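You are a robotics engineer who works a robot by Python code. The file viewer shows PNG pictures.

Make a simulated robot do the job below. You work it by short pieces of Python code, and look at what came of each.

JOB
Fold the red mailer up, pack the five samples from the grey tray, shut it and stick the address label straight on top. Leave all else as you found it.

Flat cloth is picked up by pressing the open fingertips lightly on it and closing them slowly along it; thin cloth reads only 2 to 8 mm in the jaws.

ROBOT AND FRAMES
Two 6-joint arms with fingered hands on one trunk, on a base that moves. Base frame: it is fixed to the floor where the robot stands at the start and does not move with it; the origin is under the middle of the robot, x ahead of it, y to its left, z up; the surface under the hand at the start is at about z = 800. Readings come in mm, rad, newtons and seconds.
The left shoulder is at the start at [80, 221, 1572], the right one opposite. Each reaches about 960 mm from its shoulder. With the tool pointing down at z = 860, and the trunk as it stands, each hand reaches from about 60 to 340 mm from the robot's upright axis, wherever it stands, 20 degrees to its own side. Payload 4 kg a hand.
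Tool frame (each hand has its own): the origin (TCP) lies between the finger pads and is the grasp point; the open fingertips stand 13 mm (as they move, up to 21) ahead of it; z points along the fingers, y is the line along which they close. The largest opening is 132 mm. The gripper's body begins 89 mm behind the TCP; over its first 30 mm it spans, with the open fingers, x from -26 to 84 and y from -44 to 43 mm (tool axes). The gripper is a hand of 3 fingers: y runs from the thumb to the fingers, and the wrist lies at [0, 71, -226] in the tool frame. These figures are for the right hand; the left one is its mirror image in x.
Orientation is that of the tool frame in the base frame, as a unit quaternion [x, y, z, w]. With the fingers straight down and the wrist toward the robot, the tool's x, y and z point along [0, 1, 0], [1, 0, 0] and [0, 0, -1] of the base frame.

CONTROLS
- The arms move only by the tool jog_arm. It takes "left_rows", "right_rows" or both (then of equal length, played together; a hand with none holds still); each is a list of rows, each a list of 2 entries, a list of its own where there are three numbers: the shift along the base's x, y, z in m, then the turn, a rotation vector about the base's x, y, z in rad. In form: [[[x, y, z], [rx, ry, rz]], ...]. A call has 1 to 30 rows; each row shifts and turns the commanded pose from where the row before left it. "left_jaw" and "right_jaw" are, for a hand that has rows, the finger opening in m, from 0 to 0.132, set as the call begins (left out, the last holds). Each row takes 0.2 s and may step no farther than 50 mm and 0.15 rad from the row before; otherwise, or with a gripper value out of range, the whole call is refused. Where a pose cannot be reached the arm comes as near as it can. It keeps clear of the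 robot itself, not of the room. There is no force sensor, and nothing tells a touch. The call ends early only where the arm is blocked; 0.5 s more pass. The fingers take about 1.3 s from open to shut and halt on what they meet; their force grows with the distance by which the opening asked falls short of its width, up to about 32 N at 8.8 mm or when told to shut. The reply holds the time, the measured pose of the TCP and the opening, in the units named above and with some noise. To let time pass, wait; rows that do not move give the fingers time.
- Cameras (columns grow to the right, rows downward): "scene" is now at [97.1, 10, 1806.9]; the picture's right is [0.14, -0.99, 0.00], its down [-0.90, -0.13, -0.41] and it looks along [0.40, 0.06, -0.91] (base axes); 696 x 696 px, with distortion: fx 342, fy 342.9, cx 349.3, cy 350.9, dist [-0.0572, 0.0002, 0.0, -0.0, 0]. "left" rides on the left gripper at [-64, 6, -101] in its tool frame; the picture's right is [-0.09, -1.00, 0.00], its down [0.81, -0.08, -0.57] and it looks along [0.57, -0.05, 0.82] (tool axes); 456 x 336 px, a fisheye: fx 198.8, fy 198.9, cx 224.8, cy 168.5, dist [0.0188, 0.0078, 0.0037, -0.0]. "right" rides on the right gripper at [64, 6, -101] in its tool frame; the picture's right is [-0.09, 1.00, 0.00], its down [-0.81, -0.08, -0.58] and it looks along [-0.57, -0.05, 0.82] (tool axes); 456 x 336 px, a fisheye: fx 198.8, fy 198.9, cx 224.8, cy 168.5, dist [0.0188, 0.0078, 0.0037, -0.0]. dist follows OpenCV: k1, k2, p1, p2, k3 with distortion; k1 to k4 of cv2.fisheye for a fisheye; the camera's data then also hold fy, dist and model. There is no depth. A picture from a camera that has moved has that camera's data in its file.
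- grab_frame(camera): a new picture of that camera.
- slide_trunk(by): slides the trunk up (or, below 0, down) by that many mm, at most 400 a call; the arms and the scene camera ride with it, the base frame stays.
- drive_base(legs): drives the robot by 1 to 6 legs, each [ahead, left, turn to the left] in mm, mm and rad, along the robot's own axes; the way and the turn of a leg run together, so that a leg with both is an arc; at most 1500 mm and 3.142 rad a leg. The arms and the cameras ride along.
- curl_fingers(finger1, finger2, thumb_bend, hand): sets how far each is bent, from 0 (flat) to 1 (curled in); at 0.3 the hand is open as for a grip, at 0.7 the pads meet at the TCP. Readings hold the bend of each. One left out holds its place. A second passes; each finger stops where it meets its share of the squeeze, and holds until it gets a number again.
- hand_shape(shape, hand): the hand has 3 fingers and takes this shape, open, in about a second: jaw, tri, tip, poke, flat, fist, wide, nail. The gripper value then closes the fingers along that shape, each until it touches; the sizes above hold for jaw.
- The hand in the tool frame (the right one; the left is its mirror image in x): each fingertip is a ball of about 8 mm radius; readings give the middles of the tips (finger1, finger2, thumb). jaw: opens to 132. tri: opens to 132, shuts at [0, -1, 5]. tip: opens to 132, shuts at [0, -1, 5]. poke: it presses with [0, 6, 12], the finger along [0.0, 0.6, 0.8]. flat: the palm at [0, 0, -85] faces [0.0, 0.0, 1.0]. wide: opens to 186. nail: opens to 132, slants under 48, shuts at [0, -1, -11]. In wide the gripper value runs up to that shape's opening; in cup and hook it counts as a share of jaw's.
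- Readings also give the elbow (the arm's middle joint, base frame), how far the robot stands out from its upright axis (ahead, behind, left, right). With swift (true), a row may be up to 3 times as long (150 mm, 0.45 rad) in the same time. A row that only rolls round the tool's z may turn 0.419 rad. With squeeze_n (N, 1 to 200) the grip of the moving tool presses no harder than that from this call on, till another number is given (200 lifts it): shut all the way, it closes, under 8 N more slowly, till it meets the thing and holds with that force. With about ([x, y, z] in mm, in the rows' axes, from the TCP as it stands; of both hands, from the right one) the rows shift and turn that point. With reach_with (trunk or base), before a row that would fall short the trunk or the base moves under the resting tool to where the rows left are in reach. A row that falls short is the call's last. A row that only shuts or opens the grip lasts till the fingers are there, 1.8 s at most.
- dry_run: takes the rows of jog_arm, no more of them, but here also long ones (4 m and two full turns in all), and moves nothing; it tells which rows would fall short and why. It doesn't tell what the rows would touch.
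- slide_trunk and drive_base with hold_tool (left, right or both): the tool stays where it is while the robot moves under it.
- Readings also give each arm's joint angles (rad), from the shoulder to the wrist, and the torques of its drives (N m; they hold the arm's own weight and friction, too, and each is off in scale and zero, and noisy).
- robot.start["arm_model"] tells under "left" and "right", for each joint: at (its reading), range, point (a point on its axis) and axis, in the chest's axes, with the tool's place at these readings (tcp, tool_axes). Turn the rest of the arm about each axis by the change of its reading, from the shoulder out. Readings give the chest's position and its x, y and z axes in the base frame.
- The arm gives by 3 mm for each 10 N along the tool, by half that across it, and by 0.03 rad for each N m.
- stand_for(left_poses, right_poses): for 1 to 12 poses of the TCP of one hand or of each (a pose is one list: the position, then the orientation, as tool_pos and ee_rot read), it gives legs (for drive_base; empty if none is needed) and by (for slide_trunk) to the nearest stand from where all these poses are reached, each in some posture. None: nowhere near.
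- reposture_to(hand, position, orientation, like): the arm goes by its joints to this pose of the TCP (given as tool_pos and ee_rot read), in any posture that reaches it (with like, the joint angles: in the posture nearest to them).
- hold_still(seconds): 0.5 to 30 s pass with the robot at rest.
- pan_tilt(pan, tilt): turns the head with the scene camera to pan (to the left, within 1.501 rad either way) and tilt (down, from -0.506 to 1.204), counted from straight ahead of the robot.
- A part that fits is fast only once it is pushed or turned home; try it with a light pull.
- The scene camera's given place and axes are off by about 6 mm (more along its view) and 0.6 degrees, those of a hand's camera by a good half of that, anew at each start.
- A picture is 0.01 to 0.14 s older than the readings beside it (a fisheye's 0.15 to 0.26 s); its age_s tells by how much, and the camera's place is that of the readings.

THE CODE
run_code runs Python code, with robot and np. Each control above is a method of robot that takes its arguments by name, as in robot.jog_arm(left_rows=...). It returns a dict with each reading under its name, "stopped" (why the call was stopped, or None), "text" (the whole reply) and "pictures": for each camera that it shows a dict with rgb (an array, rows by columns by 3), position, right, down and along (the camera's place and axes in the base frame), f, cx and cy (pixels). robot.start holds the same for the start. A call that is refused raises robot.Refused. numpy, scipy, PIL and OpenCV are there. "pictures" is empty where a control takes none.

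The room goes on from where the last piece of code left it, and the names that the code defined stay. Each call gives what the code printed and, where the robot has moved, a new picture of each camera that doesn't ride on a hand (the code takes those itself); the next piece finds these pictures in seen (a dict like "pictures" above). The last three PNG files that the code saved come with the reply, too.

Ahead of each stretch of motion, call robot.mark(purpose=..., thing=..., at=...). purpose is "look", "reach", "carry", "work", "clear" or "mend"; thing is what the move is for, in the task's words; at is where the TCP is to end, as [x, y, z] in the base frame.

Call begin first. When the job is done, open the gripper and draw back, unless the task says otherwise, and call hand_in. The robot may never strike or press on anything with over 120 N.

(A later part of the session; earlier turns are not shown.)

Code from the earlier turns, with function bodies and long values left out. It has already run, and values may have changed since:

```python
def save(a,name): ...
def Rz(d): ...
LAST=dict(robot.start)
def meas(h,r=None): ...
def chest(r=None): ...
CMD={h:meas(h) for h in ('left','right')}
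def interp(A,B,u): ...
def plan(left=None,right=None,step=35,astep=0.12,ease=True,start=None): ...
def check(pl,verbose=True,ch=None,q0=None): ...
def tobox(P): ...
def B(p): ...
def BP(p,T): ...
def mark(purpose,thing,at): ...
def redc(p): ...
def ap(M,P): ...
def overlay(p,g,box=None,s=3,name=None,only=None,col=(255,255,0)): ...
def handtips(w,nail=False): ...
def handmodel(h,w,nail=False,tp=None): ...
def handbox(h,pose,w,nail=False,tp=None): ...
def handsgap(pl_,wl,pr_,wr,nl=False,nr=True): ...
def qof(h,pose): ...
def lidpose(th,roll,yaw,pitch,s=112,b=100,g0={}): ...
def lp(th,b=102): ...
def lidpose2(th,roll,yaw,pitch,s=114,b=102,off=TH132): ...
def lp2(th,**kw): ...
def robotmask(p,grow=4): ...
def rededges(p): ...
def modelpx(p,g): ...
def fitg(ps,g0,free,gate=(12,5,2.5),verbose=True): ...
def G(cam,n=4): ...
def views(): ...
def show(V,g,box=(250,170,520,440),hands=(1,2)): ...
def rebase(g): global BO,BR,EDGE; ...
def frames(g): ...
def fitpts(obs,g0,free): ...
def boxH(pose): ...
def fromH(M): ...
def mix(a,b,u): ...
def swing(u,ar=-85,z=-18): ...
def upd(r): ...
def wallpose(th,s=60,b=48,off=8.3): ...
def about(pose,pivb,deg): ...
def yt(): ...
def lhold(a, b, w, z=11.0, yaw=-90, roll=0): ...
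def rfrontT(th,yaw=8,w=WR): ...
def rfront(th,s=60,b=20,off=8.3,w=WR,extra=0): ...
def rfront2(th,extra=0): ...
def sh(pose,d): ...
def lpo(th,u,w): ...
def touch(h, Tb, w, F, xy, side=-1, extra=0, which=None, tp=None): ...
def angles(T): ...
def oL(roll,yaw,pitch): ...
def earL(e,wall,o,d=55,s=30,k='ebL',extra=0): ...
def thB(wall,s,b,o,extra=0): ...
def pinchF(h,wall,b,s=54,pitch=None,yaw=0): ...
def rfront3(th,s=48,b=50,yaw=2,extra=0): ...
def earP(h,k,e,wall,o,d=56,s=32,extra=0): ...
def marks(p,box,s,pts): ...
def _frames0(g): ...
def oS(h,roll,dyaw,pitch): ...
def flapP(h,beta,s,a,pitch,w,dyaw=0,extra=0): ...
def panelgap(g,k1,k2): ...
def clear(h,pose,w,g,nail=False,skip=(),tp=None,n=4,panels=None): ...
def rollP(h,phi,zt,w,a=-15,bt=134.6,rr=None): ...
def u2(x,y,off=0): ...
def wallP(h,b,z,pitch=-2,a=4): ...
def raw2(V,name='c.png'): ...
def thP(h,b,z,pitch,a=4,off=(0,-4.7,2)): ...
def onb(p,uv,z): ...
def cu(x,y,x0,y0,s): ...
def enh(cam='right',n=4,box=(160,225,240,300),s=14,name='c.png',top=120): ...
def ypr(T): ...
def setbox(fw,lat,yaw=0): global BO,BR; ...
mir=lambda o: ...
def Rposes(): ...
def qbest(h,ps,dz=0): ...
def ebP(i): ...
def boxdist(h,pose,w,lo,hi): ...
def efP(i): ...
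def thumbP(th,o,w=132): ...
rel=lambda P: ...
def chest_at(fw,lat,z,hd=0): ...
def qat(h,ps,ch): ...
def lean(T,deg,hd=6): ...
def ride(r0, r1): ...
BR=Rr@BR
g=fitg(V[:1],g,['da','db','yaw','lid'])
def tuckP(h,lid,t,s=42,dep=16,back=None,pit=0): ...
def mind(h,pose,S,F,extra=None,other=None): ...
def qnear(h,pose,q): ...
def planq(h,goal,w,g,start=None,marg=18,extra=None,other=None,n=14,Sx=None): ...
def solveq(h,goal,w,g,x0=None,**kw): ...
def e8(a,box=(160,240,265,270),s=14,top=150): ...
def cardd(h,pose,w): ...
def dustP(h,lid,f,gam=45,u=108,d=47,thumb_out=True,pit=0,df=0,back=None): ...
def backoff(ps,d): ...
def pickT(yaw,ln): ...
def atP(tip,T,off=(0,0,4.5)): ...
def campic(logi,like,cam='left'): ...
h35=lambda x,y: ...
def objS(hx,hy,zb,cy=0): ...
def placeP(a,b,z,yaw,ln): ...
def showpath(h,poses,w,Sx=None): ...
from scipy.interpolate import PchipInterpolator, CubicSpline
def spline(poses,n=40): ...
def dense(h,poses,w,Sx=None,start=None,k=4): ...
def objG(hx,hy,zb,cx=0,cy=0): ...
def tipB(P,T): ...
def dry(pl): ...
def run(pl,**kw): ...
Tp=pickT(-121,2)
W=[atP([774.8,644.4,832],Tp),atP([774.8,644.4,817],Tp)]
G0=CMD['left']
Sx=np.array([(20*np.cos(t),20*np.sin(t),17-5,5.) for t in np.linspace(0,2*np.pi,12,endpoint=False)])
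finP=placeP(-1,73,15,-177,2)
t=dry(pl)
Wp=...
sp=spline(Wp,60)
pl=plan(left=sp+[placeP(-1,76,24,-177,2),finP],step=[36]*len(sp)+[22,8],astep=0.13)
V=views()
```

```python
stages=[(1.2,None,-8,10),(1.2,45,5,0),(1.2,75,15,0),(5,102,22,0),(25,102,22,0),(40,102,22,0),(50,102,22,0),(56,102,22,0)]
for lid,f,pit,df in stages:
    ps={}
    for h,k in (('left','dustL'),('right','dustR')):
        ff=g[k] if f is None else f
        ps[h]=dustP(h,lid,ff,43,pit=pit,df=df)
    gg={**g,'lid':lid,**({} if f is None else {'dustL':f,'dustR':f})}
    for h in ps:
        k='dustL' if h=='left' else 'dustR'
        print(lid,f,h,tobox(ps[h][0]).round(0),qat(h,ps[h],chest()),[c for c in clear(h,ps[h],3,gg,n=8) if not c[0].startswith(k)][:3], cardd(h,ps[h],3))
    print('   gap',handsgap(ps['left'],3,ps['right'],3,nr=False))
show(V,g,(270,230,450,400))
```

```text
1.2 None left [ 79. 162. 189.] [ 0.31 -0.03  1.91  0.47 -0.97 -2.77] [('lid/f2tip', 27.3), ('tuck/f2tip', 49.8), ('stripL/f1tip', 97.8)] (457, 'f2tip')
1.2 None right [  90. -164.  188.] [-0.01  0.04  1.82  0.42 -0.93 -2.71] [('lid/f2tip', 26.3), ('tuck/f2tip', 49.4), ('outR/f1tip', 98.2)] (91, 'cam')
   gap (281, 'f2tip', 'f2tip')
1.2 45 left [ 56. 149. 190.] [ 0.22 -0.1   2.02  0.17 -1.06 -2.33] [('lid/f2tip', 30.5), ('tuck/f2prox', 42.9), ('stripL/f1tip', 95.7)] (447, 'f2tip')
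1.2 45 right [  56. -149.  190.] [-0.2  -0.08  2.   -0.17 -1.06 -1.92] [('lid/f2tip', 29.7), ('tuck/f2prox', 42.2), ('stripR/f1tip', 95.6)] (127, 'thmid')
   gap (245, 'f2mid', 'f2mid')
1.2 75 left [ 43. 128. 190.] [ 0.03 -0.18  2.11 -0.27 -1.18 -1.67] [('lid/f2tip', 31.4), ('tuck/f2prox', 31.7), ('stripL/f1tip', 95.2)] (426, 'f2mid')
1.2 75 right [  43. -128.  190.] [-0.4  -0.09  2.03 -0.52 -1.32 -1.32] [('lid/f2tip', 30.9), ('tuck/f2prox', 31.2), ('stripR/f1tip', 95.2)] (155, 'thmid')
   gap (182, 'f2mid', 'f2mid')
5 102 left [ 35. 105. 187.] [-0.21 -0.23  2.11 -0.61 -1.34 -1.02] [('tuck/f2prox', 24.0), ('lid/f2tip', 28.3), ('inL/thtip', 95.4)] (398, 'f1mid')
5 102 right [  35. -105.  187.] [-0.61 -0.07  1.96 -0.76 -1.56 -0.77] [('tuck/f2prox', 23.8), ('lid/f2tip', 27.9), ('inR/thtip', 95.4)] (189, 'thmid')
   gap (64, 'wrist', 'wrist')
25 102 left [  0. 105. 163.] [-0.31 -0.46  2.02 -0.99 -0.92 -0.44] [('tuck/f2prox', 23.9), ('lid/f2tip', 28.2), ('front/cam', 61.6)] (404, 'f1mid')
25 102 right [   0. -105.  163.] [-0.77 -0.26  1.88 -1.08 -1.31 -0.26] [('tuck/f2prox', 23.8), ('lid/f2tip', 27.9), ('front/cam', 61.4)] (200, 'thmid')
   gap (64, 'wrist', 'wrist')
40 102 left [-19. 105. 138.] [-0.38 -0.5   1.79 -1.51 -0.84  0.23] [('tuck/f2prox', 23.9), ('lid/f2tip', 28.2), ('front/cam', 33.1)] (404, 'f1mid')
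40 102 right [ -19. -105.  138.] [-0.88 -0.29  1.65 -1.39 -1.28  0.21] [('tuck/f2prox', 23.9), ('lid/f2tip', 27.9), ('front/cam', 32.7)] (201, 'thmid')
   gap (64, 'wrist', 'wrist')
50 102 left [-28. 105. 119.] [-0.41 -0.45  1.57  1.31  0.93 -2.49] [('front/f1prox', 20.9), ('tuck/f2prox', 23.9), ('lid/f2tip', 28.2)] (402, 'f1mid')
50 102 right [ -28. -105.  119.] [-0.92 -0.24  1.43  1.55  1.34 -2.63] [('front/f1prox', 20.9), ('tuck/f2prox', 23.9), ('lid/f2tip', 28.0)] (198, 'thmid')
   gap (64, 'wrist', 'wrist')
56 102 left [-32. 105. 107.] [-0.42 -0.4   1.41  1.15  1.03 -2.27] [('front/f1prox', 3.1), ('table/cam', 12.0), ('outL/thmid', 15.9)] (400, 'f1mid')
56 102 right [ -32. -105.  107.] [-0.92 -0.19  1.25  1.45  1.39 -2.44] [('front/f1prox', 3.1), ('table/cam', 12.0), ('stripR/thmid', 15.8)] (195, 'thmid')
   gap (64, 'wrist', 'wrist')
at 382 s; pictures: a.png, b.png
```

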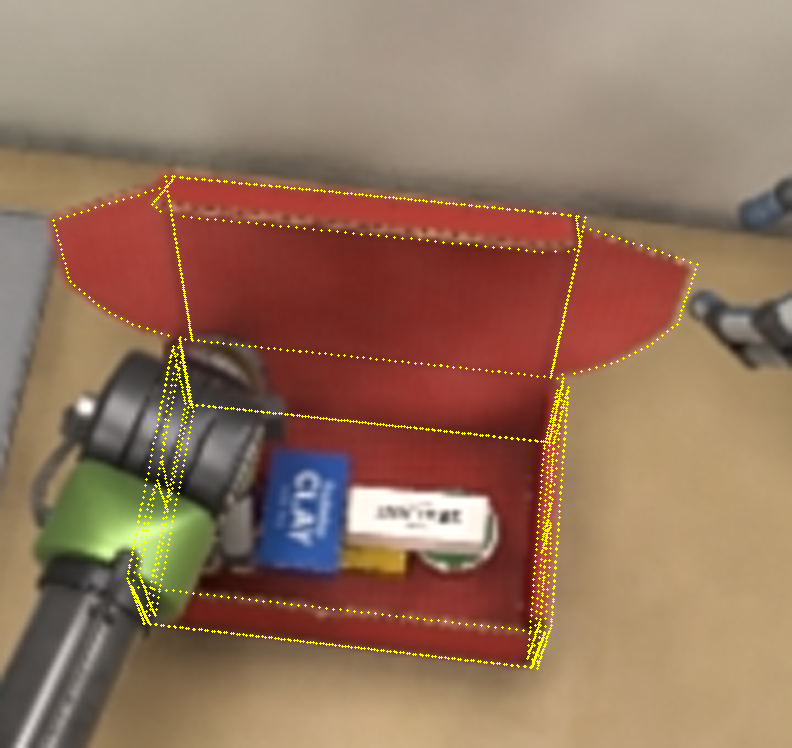

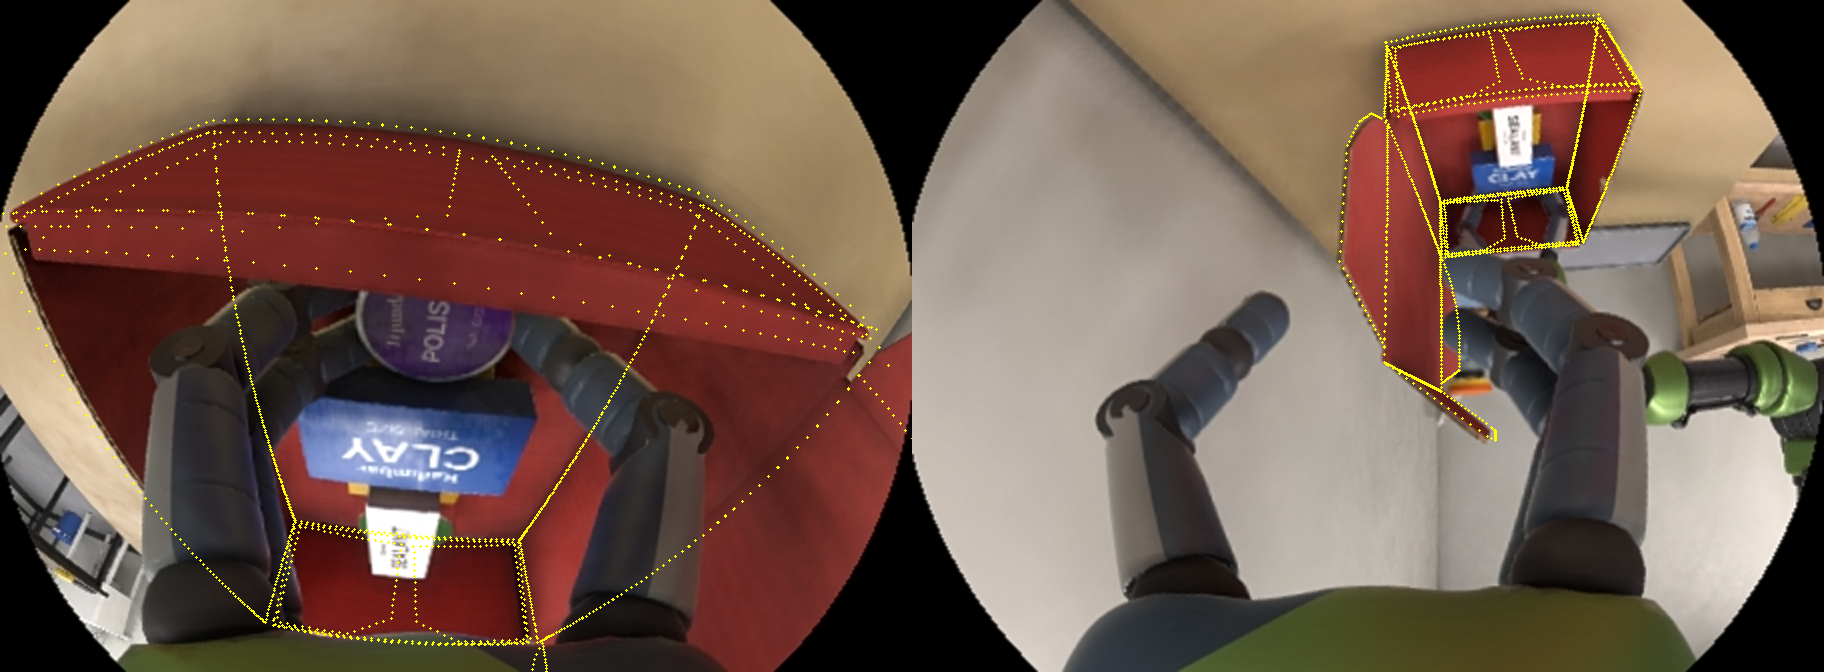

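```python
GL=dustP('left',1.2,12,43,pit=-8,df=0); GR=dustP('right',1.2,0,43,pit=-8,df=10)
Lwait=backoff(GL,52); print(tobox(Lwait[0]), qat('left',Lwait,chest()))
TL=Lwait[1]; Tn=CMD['left'][1]
def mixT(u): return interp((np.zeros(3),Tn),(np.zeros(3),TL),u)[1]
Wp=[CMD['left'],(B([-1,74,62]),mixT(0.02)),(B([-5,88,110]),mixT(0.15)),(B([4,150,172]),mixT(0.55)),(B([34,196,222]),mixT(0.9)),Lwait]
plA=plan(left=spline(Wp,60),step=36,astep=0.13)
dense('left',plA['left'],54); check(plA)
def foldseq(h):
    f0,df0=(12,0) if h=='left' else (0,10)
    ks=np.array([[1.2,f0,-8,df0,86],[1.5,45,5,0,86],[3,75,15,0,86.3],[8,102,22,0,87],[25,102,22,0,88],[50.5,102,22,0,88]],float)
    us=np.array([0,1,1.8,2.6,3.3,4.4]); f=PchipInterpolator(us,ks)
    return [(lambda k:dustP(h,k[0],k[1],43,pit=k[2],df=k[3],back=k[4]))(f(u)) for u in np.linspace(0,us[-1],45)[1:]]
FL,FR=foldseq('left'),foldseq('right')
plF=plan(left=FL,right=FR,step=14,astep=0.085,start={'left':GL,'right':GR})
full={'left':plA['left'][1::3]+[Lwait,GL]+plF['left'],'right':[CMD['right']]*(len(plA['left'][1::3])+1)+[GR]+plF['right']}
check(full); print(len(full['left'])); print(dry(full)[:700])
```

```text
[ 67.33 195.35 226.93] [ 0.44  0.06  1.92  0.68 -1.21 -2.98]
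hand (9.6, 'dustL/thmid', array([  4., 148., 170.])) obj None
left 10 rows; q end [ 0.44  0.06  1.92  0.68 -1.21 -2.98] min [-0.21 -0.14  1.7  -0.19 -1.26 -3.  ] max [ 0.45  0.06  2.07  0.68 -0.94 -2.78] maxdq 0.16 BAD [(5, 6), (6, 12), (7, 9)]
left 31 rows; q end [-0.43 -0.44  1.51 -1.9  -0.97  0.75] min [-0.43 -0.51  1.51 -1.9  -1.26 -3.  ] max [ 0.44  0.06  2.13  0.68 -0.84  0.75] maxdq 0.41 BAD [(2, 9)]
right 31 rows; q end [-0.93 -0.23  1.36 -1.63 -1.36  0.59] min [-0.93 -0.3   1.36 -1.63 -1.5  -2.74] max [ 0.09  0.04  2.04  0.48 -0.93  0.59] maxdq 0.15  
31
every row is in reach
left fingertips at the last pose, as now bent (base frame): [[604.0, 352.0, 908.0], [603.0, 358.0, 931.0], [609.0, 411.0, 911.0]]
right fingertips at the last pose, as now bent (base frame): [[622.0, 208.0, 907.0], [621.0, 204.0, 931.0], [646.0, 144.0, 910.0]]
at 382 s; pictures: scene
```

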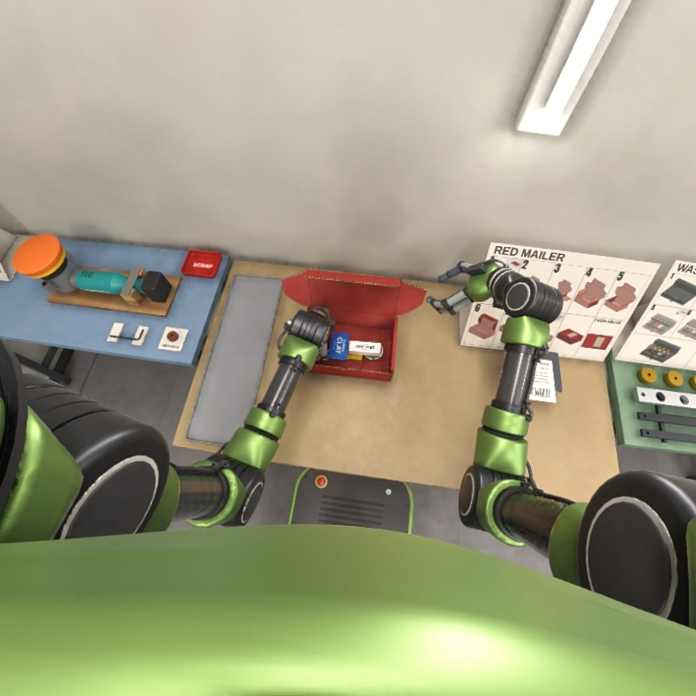

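```python
GL=dustP('left',1.2,12,43,pit=-8,df=4); Lwait=backoff(GL,52); TL=Lwait[1]
Wp=[CMD['left'],(B([-1,74,62]),Rz(2)@mixT(0.02)),(B([-7,88,110]),Rz(10)@mixT(0.12)),(B([-2,152,172]),Rz(14)@mixT(0.5)),(B([30,198,222]),Rz(7)@mixT(0.88)),Lwait]
plA=plan(left=spline(Wp,60),step=36,astep=0.13)
dense('left',plA['left'],54); ok=check(plA); t=dry(plA); print(t[:50])
if ok and t.startswith('every'):
    mark('clear','sample: polish',Wp[2][0])
    run({'left':[CMD['left']]},lj=54,quiet=True)
    mark('reach','mailer: dust flaps',Lwait[0])
    run(plA)
    V=views(); show(V,g,(270,230,450,400))
```

```text
hand (10.4, 'front/f1mid', array([-1., 73., 24.])) obj None
left 10 rows; q end [ 0.43  0.02  1.96  0.62 -1.17 -2.91] min [-0.21 -0.19  1.71 -0.23 -1.17 -2.91] max [ 0.43  0.02  2.15  0.62 -0.94 -2.6 ] maxdq 0.19  
every row is in reach
left fingertips at the last 
left box [ 66.2 196.5 229.6] err [1.3 2.3 2.6] rot [-0.2  0.1  0.7] w 54.2 tq [0.17 8.69 6.7  0.16 0.47 0.01]
at 386 s; pictures: scene, a.png, b.png
```

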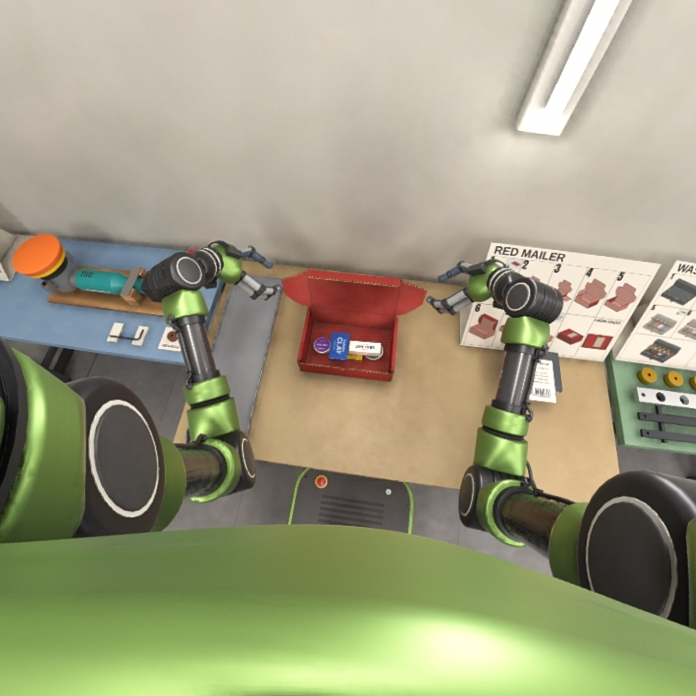

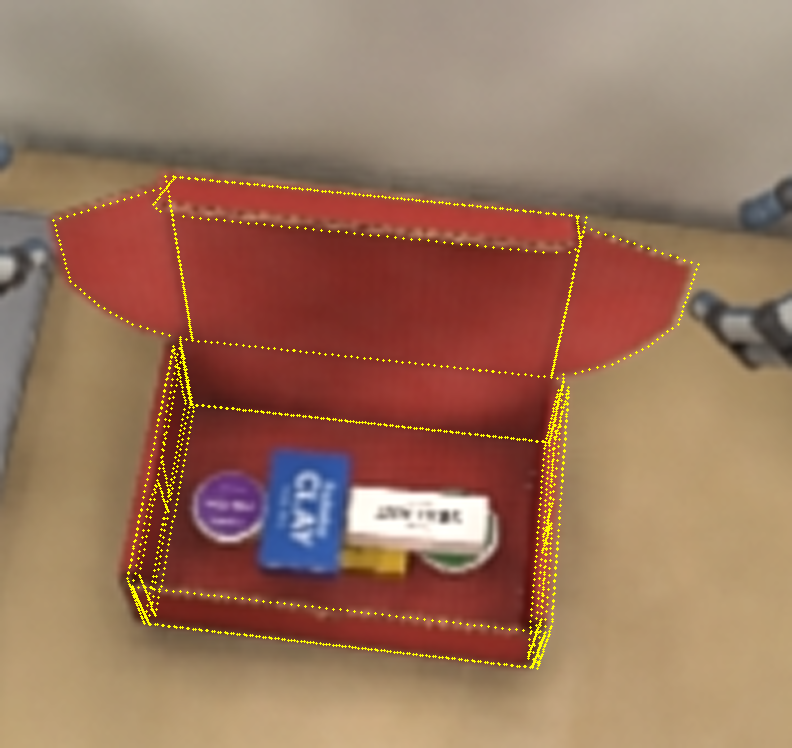

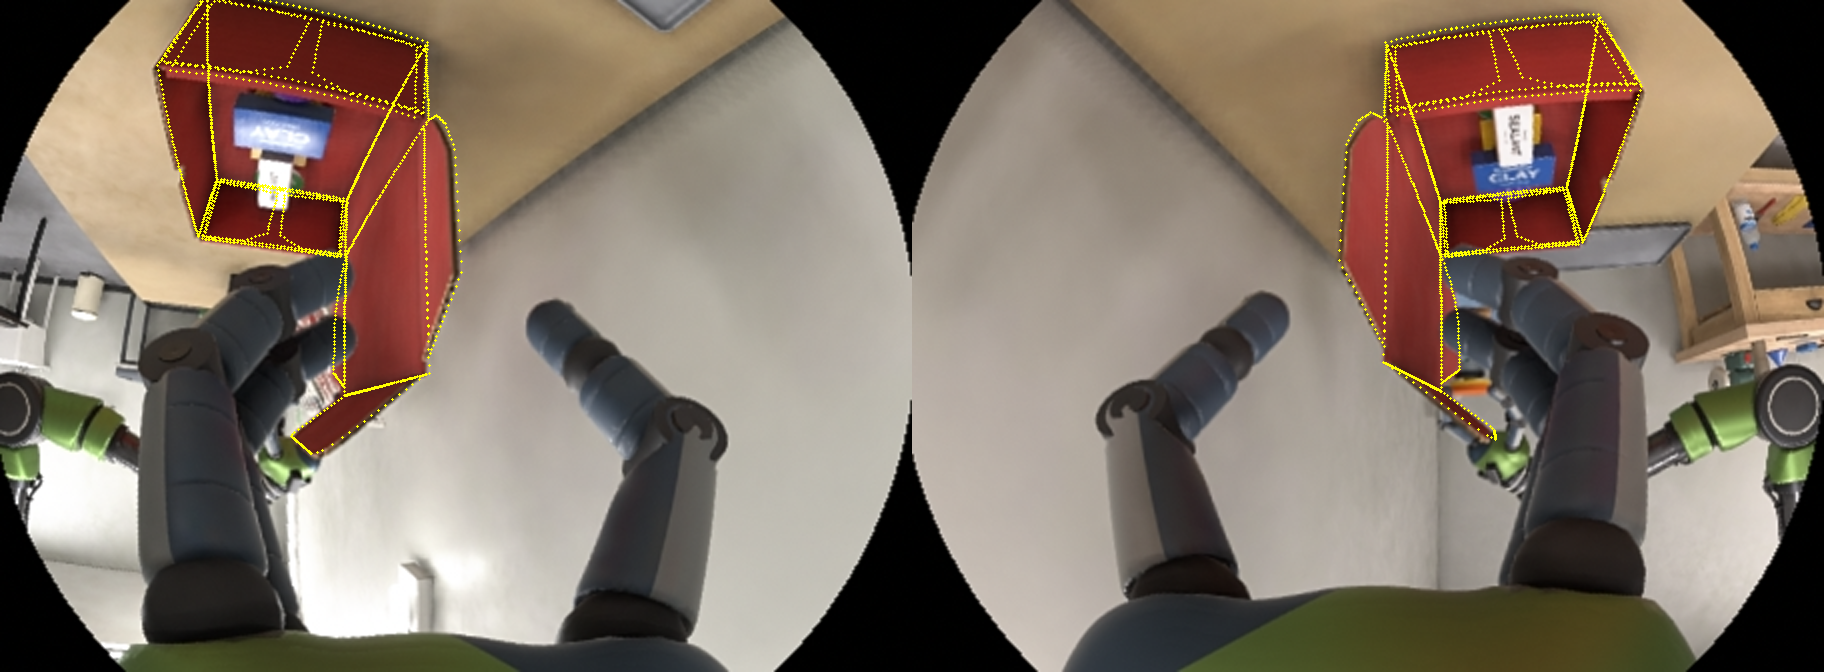

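```python
g2=fitg([V[1],V[2]],g,['lid','dustL','dustR','front','tuck','back'],gate=(5,2.5))
P,T=meas('left'); CMD['left']=(P-[0,0,1.0],T)
print(meas('right')[0]-CMD['right'][0])
from copy import deepcopy
save(np.hstack([overlay(V[i],g2,s=2) for i in (1,2)]),'b.png')
```

```text
{'lid': 0.7, 'dustL': 13.7, 'dustR': 0.4, 'front': 86.2, 'tuck': 54.7, 'back': 87.0} n [422, 427] of [512, 490] rms 0.56
[-1.67  0.91  1.49]
at 386 s; pictures: b.png
```

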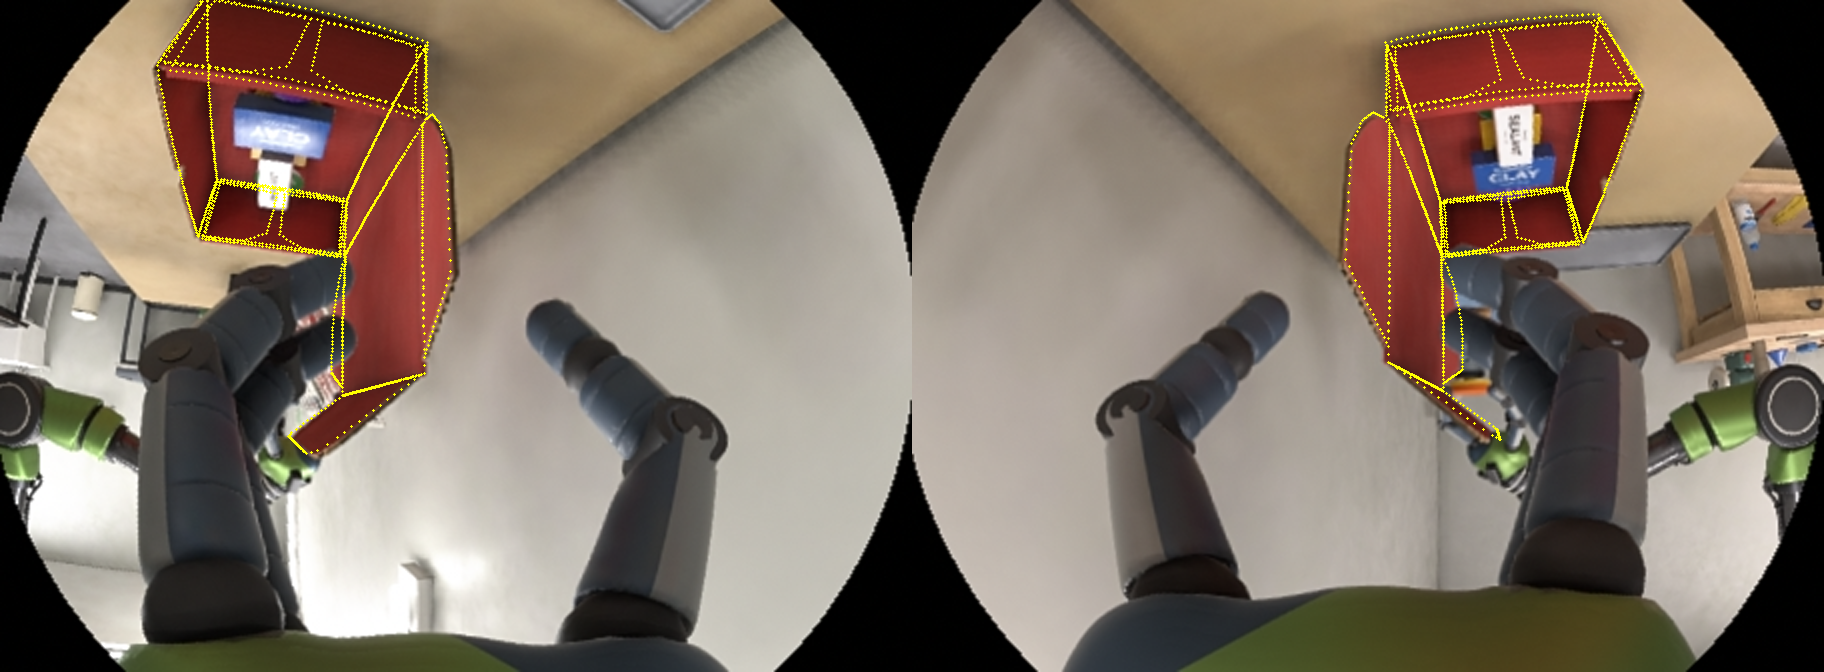

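```python
GL=dustP('left',1.2,13,43,pit=-8,df=4)
pl=plan(left=[GL],right=[GR],step=20)
mark('reach','mailer: dust flaps',GR[0])
run(pl,lj=30,rj=30)
run({'left':[CMD['left']],'right':[CMD['right']]},lj=0,rj=0,squeeze_n=14)
print(LAST['left_fingertips'],LAST['right_fingertips'])
V=views(); raw2(V,'c.png')
```

```text
left box [ 78.3 161.4 187.6] err [-0.5 -0.8 -1.1] rot [-0.1 -0.1 -0.4] w 29.8 tq [ 0.38  9.64  7.24  0.1   0.34 -0.01]
right box [  89.  -163.9  188.5] err [-0.8 -0.3  0.4] rot [0.2 0.  0.2] w 29.0 tq [ 1.33 13.82  9.58  0.6   0.54  0.04]
left box [ 78.3 161.1 187.2] err [-0.5 -1.1 -1.5] rot [-0.1 -0.  -0.3] w 0.7 tq [ 1.52 10.85  7.76  0.11  0.6  -0.12]
right box [  89.  -163.5  188.4] err [-0.7  0.1  0.3] rot [0.2 0.3 0.4] w 0.0 tq [ 2.01 13.77  9.99  0.34  0.95  0.18]
[[-12.4, 7.4, 4.8], [12.2, 7.2, 5.3], [-0.5, -8.1, 2.9]] [[12.1, 7.9, 5.0], [-12.0, 10.7, 5.1], [0.0, -5.6, 3.9]]
at 390 s; pictures: scene, c.png
```

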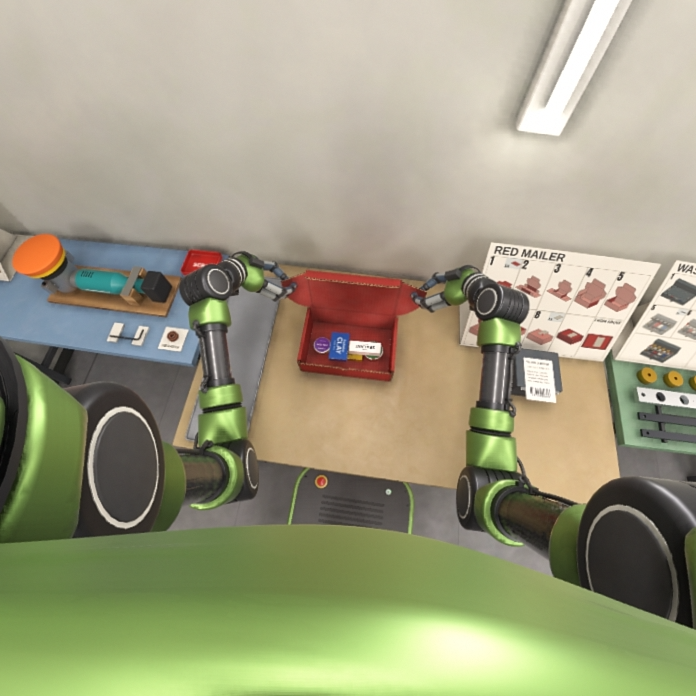

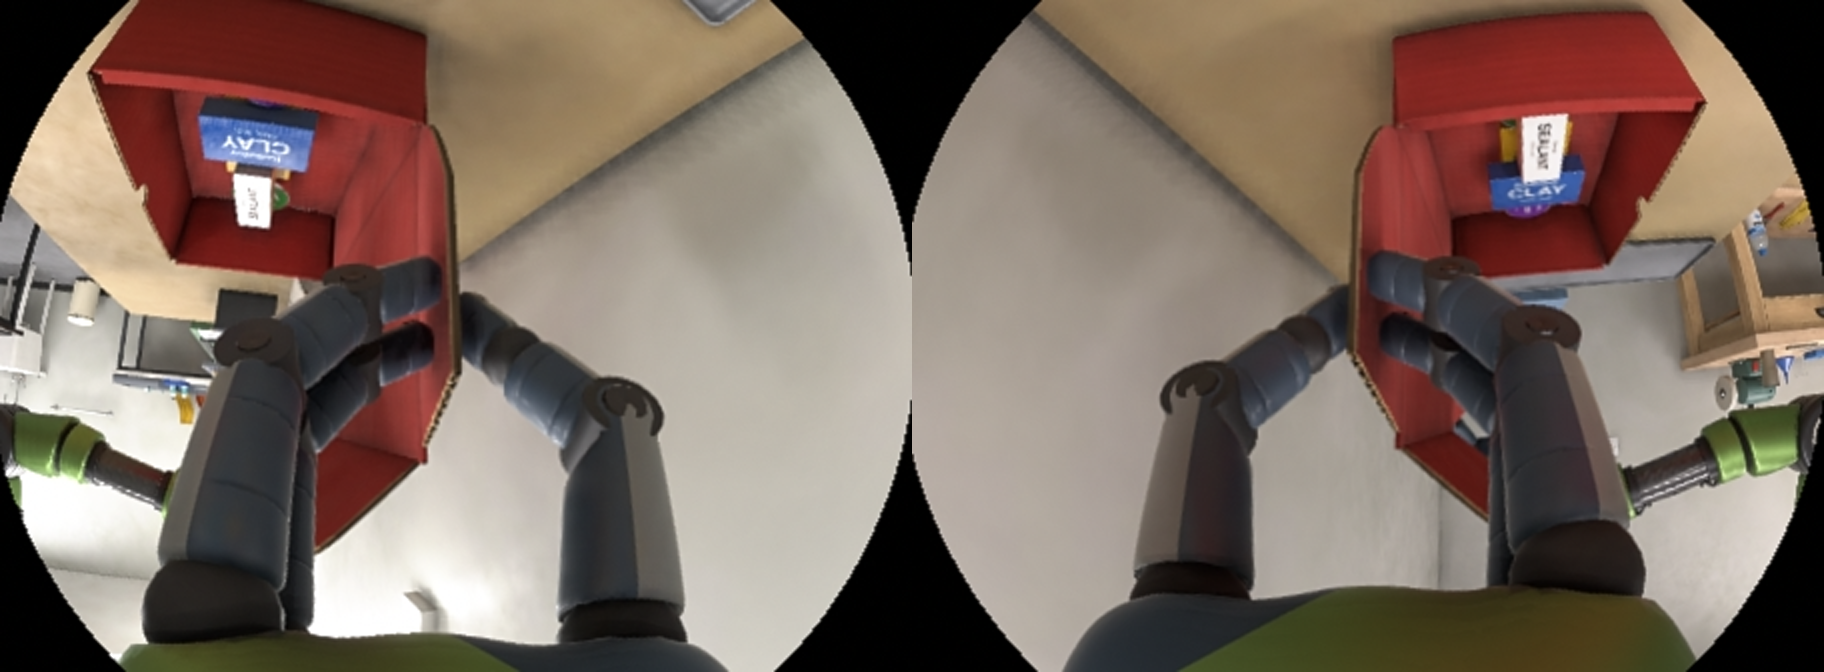

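```python
def foldseq(h,u0,u1,n=40):
    f0,df0=(13,4) if h=='left' else (0,10)
    ks=np.array([[1.2,f0,-8,df0,86],[1.5,45,5,0,86],[3,75,15,0,86.3],[8,102,22,0,87],[25,102,22,0,88],[50.5,102,22,0,88]],float)
    us=np.array([0,1,1.8,2.6,3.3,4.4]); f=PchipInterpolator(us,ks)
    return [(lambda k:dustP(h,k[0],k[1],43,pit=k[2],df=k[3],back=k[4]))(f(u)) for u in np.linspace(u0,u1,n+1)[1:]],f(u1)
(FL,k1),(FR,_)=foldseq('left',0,2.85),foldseq('right',0,2.85); print(k1)
pl=plan(left=FL,right=FR,step=14,astep=0.085); check(pl); t=dry(pl); print(t[:40])
mark('work','mailer: fold dust flaps in',FR[-1][0])
run(pl)
print(LAST['left_fingertips'],LAST['right_fingertips'])
V=views(); gs_={**g,'lid':k1[0],'dustL':102,'dustR':102,'back':k1[4]}; show(V,gs_,(270,230,450,400)); raw2(V,'c.png')
```

```text
[ 12.63 102.    22.     0.    87.4 ]
left 18 rows; q end [-0.25 -0.36  2.1  -0.73 -1.13 -0.81] min [-0.25 -0.36  1.88 -0.73 -1.26 -2.84] max [ 0.32 -0.01  2.13  0.54 -1.02 -0.81] maxdq 0.14  
right 18 rows; q end [-0.68 -0.17  1.95 -0.88 -1.43 -0.56] min [-0.68 -0.17  1.84 -0.88 -1.5  -2.64] max [-0.02  0.03  2.03  0.37 -0.93 -0.56] maxdq 0.14  
every row is in reach
left fingertips at
left box [ 16.1 105.5 179.1] err [-0.1  0.3  1.2] rot [ 0.1 -0.1  0.3] w 0.6 tq [-2.8   2.61  6.27  0.09  0.8  -0.24]
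right box [  16.5 -107.7  178.9] err [ 0.3 -2.5  1. ] rot [ 0.2 -0.2  0.1] w 0.0 tq [ 0.    7.42  9.83 -0.16  1.    0.25]
[[-12.1, 8.7, 5.7], [11.6, 6.9, 5.3], [0.4, -6.4, 2.3]] [[11.6, 9.1, 5.1], [-12.0, 10.7, 5.1], [0.3, -5.1, 2.2]]
at 394 s; pictures: scene, a.png, b.png, c.png
```

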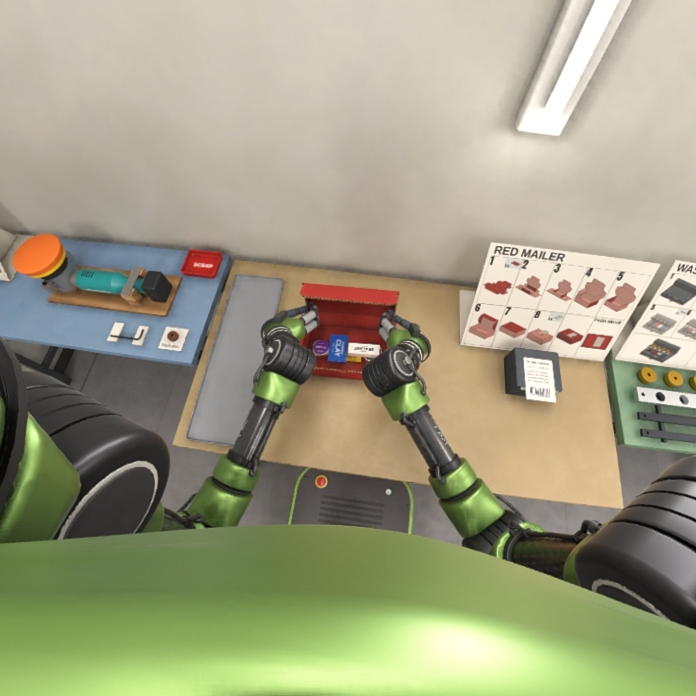

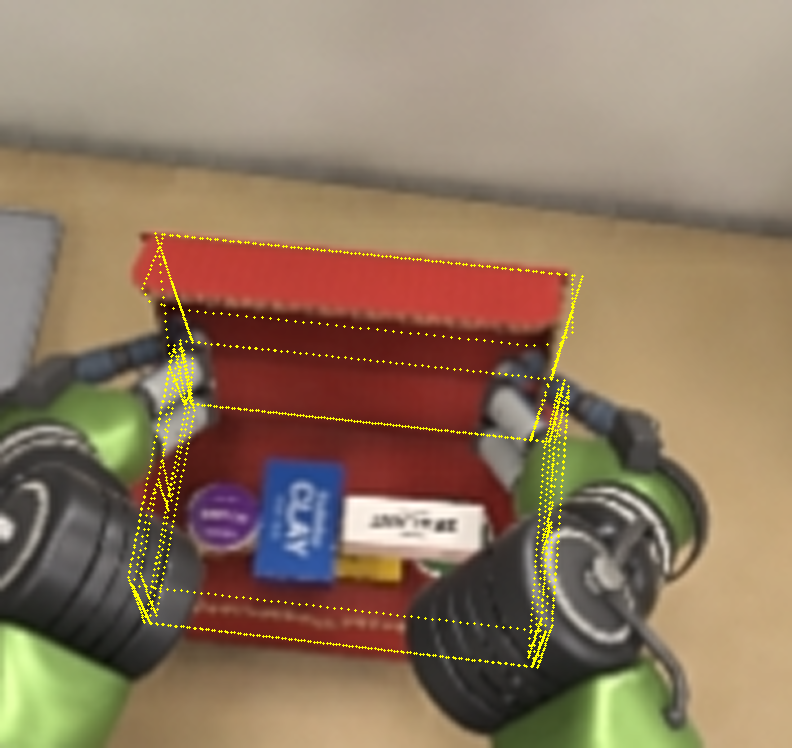

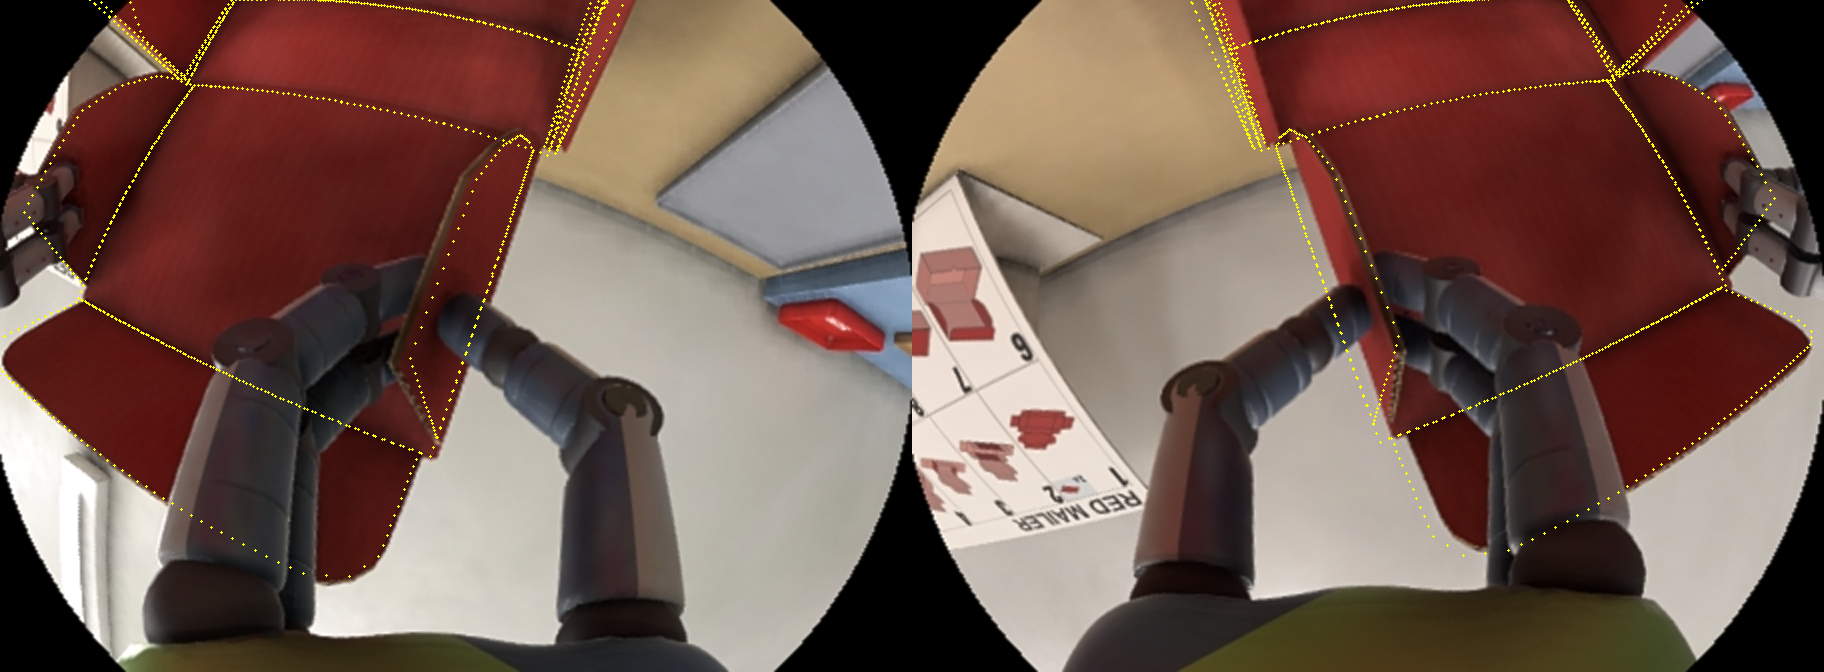

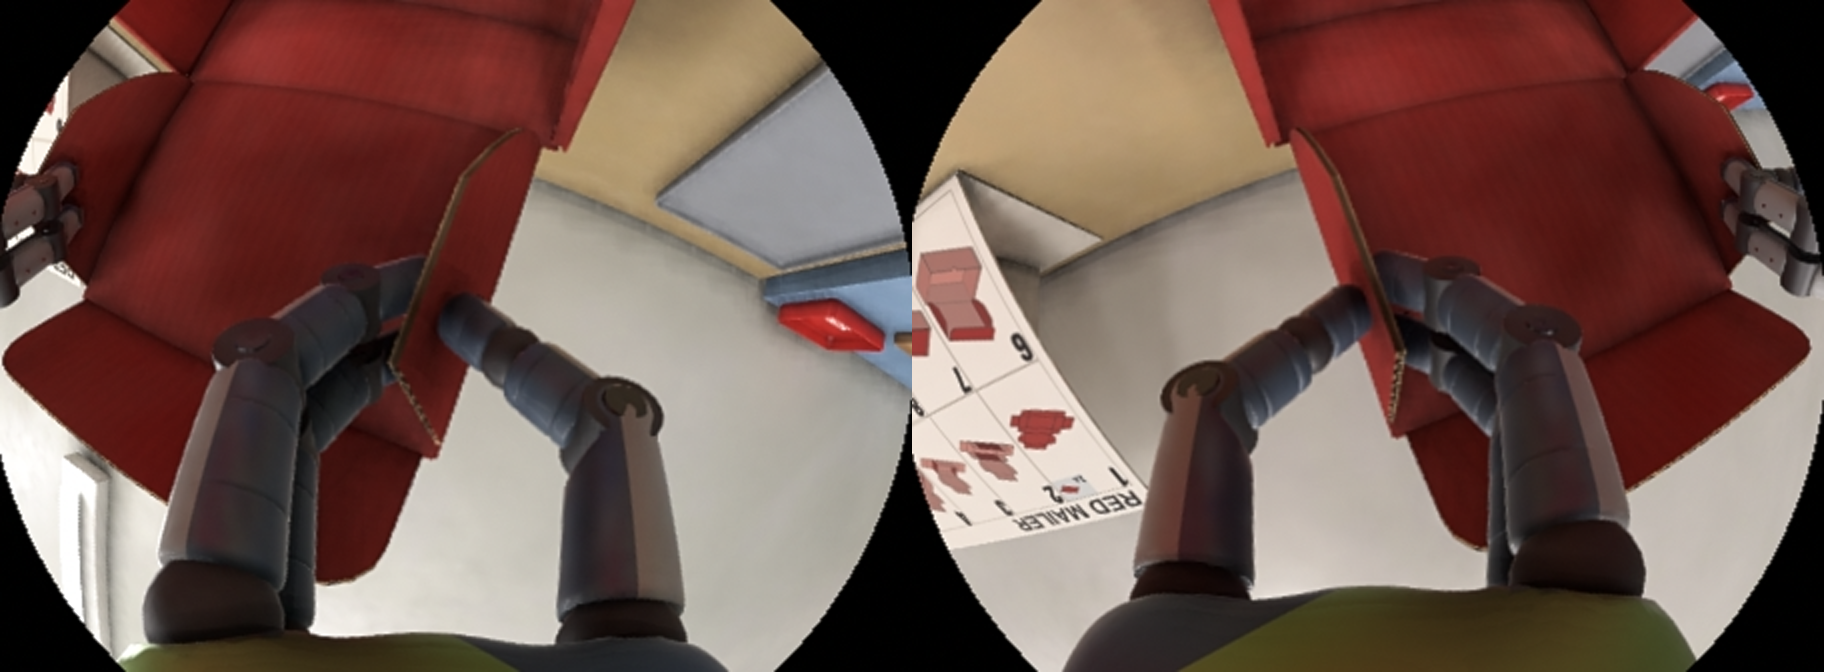

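```python
g3=fitg([V[0],V[1],V[2]],{**gs_,'da':-7,'db':3,'back':83,'lid':15},['da','db','yaw','back','lid','dustL','dustR','tuck','front'],gate=(6,4,2.5))
g4=fitg([V[0],V[1],V[2]],g3,['da','db','dz','pitch','roll','yaw','back','lid','dustL','dustR','tuck'],gate=(4,2.5))
show(V,g3,(270,230,450,400))
```

```text
{'da': -7.1, 'db': 2.7, 'yaw': 0.5, 'back': 87.6, 'lid': 9.4, 'dustL': 108.2, 'dustR': 99.1, 'tuck': 57.2, 'front': 102.6} n [164, 528, 456] of [406, 623, 472] rms 0.82
{'da': -7.7, 'db': 3.1, 'dz': 0.9, 'pitch': -0.7, 'roll': 0.3, 'yaw': 0.6, 'back': 87.5, 'lid': 10.2, 'dustL': 108.1, 'dustR': 99.4, 'tuck': 56.9} n [164, 529, 452] of [406, 623, 472] rms 0.82
at 394 s; pictures: a.png, b.png
```

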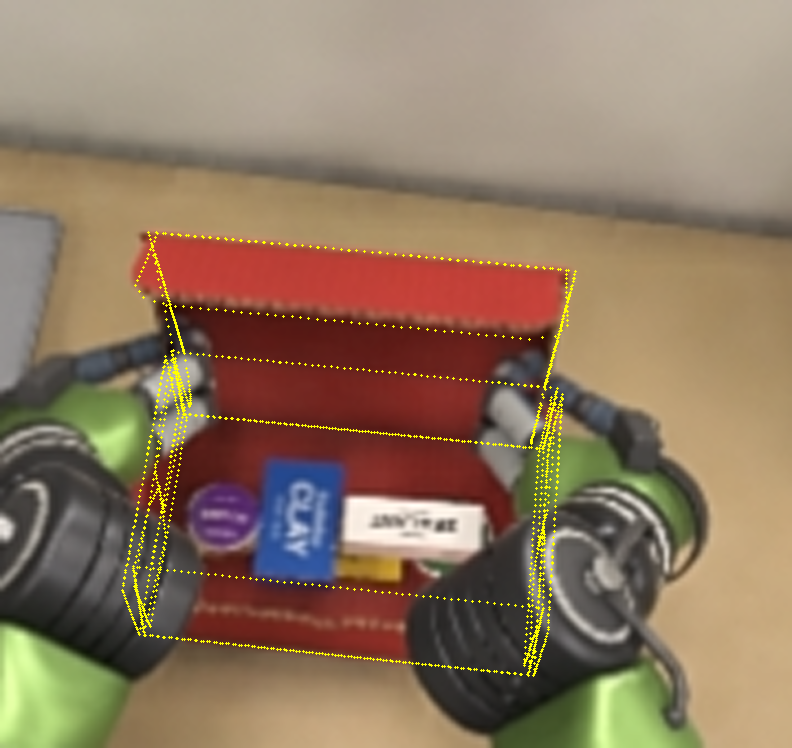

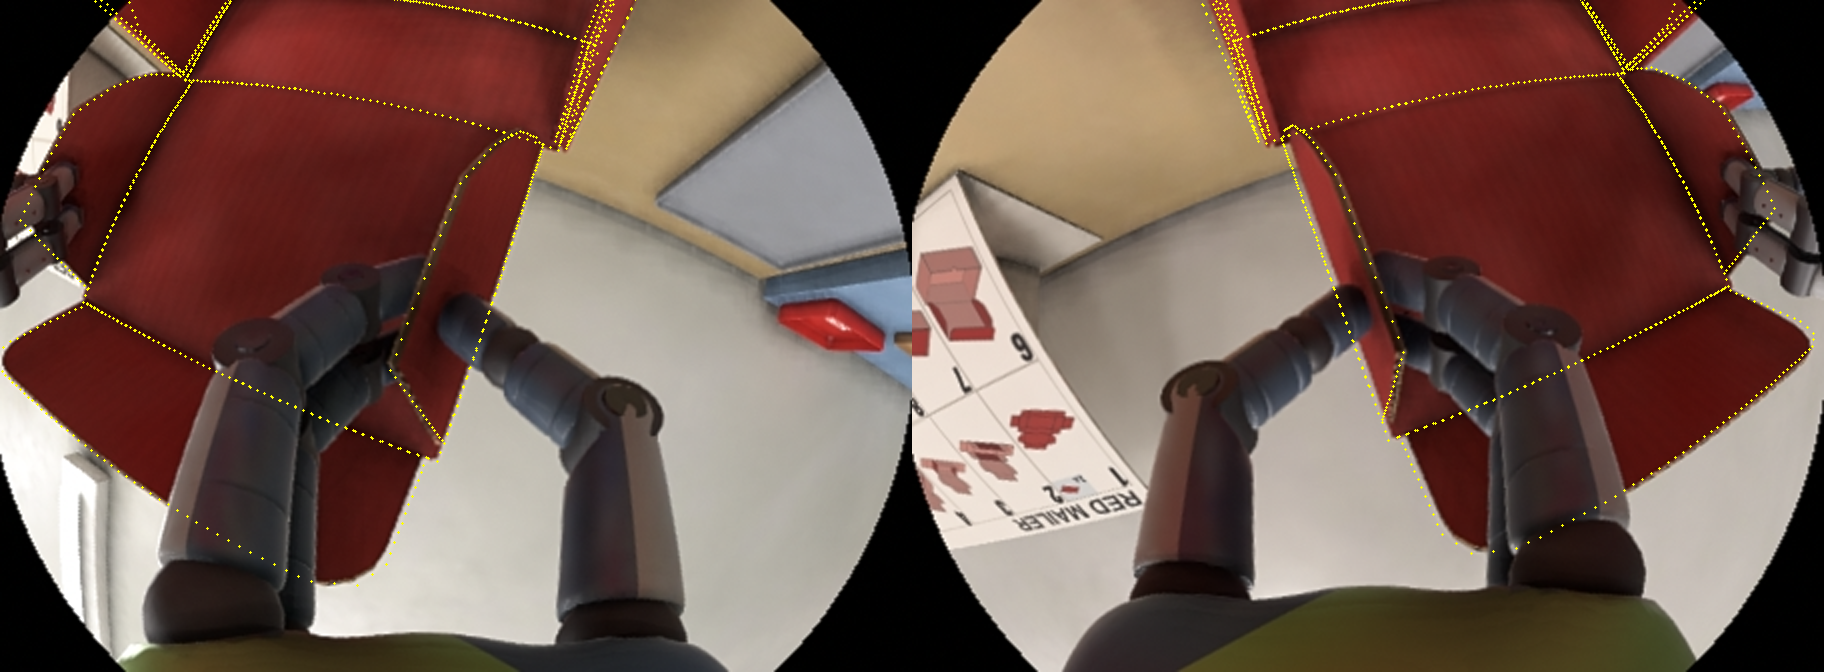

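```python
g3['front']=86.5; g3['tuck']=56
def lidmove(ps,g0,g1,db=0):
    M=frames(g1)['lid']@np.linalg.inv(frames(g0)['lid'])
    Pb=tobox(ps[0]); Tb=BR.T@ps[1]
    return BP(ap(M,Pb)+[0,db,0],M[:3,:3]@Tb)
gs=[{**g3,'lid':l,'back':np.interp(l,[9.4,30],[87.6,88.3])} for l in np.linspace(9.4,50,21)[1:]]
FL=[lidmove(CMD['left'],g3,x,min(3,(i+1)*0.7)) for i,x in enumerate(gs)]; FR=[lidmove(CMD['right'],g3,x,min(3,(i+1)*0.7)) for i,x in enumerate(gs)]
pl=plan(left=FL,right=FR,step=12,astep=0.075); check(pl); t=dry(pl); print(t[:40])
ge={**gs[-1],'dustL':104,'dustR':103}
for h in ('left','right'): print(tobox(pl[h][-1][0]).round(0),[c for c in clear(h,pl[h][-1],3,ge,n=9) if not c[0].startswith('dust')][:4])
```

```text
left 11 rows; q end [-0.43 -0.42  1.45 -1.96 -1.02  0.82] min [-0.43 -0.51  1.45 -1.96 -1.09 -0.75] max [-0.27 -0.38  2.09 -0.77 -0.84  0.82] maxdq 0.19  
right 11 rows; q end [-0.93 -0.21  1.3  -1.67 -1.39  0.67] min [-0.93 -0.29  1.3  -1.67 -1.4  -0.51] max [-0.7  -0.19  1.95 -0.91 -1.28  0.67] maxdq 0.13  
every row is in reach
left fingertips at
[-36. 108. 114.] [('front/f1prox', 10.0), ('table/cam', 20.1), ('outL/thmid', 22.9), ('stripL/thmid', 22.9)]
[ -36. -103.  113.] [('front/f1prox', 9.5), ('table/cam', 18.8), ('outR/thmid', 21.3), ('stripR/thmid', 21.3)]
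at 394 s; pictures: scene
```

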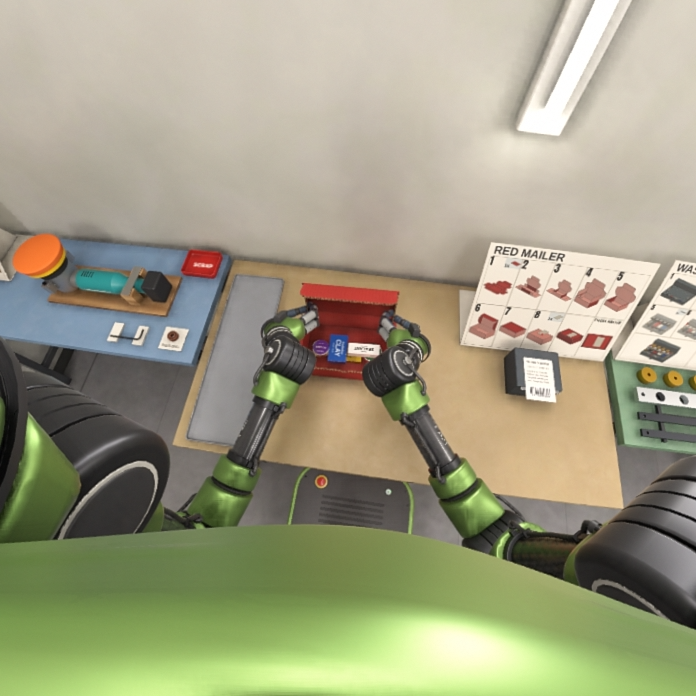

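```python
gs=[{**g3,'lid':l,'back':np.interp(l,[9.4,30],[87.6,88.3])} for l in np.linspace(9.4,49.5,21)[1:]]
FL=[lidmove(CMD['left'],g3,x,min(3,(i+1)*0.7)) for i,x in enumerate(gs)]; FR=[lidmove(CMD['right'],g3,x,min(3,(i+1)*0.7)) for i,x in enumerate(gs)]
pl=plan(left=FL,right=FR,step=12,astep=0.07)
mark('work','mailer: lower the lid with the dust flaps inside',FR[-1][0])
run(pl)
V=views(); ge={**gs[-1],'dustL':104,'dustR':103}
g5=fitg([V[0],V[1],V[2]],ge,['da','db','yaw','back','lid','dustL','dustR','tuck'],gate=(6,4,2.5))
show(V,g5,(270,230,450,400)); raw2(V,'c.png')
```

```text
left box [-38.8 106.7 116.6] err [-2.7 -1.   1.6] rot [ 0.1 -0.  -0.2] w 0.2 tq [-2.37  0.73  4.82 -0.83  0.42 -0.43]
right box [ -36.3 -105.   114.8] err [-0.7 -2.4  1. ] rot [-0.1 -0.   0.1] w 0.0 tq [-0.09  7.4   8.46 -1.72  0.05  0.3 ]
{'da': -6.3, 'db': 3.4, 'yaw': 1.2, 'back': 87.6, 'lid': 49.4, 'dustL': 107.5, 'dustR': 106.9, 'tuck': 56.8} n [190, 359, 346] of [379, 360, 347] rms 0.73
at 397 s; pictures: scene, a.png, b.png, c.png
```

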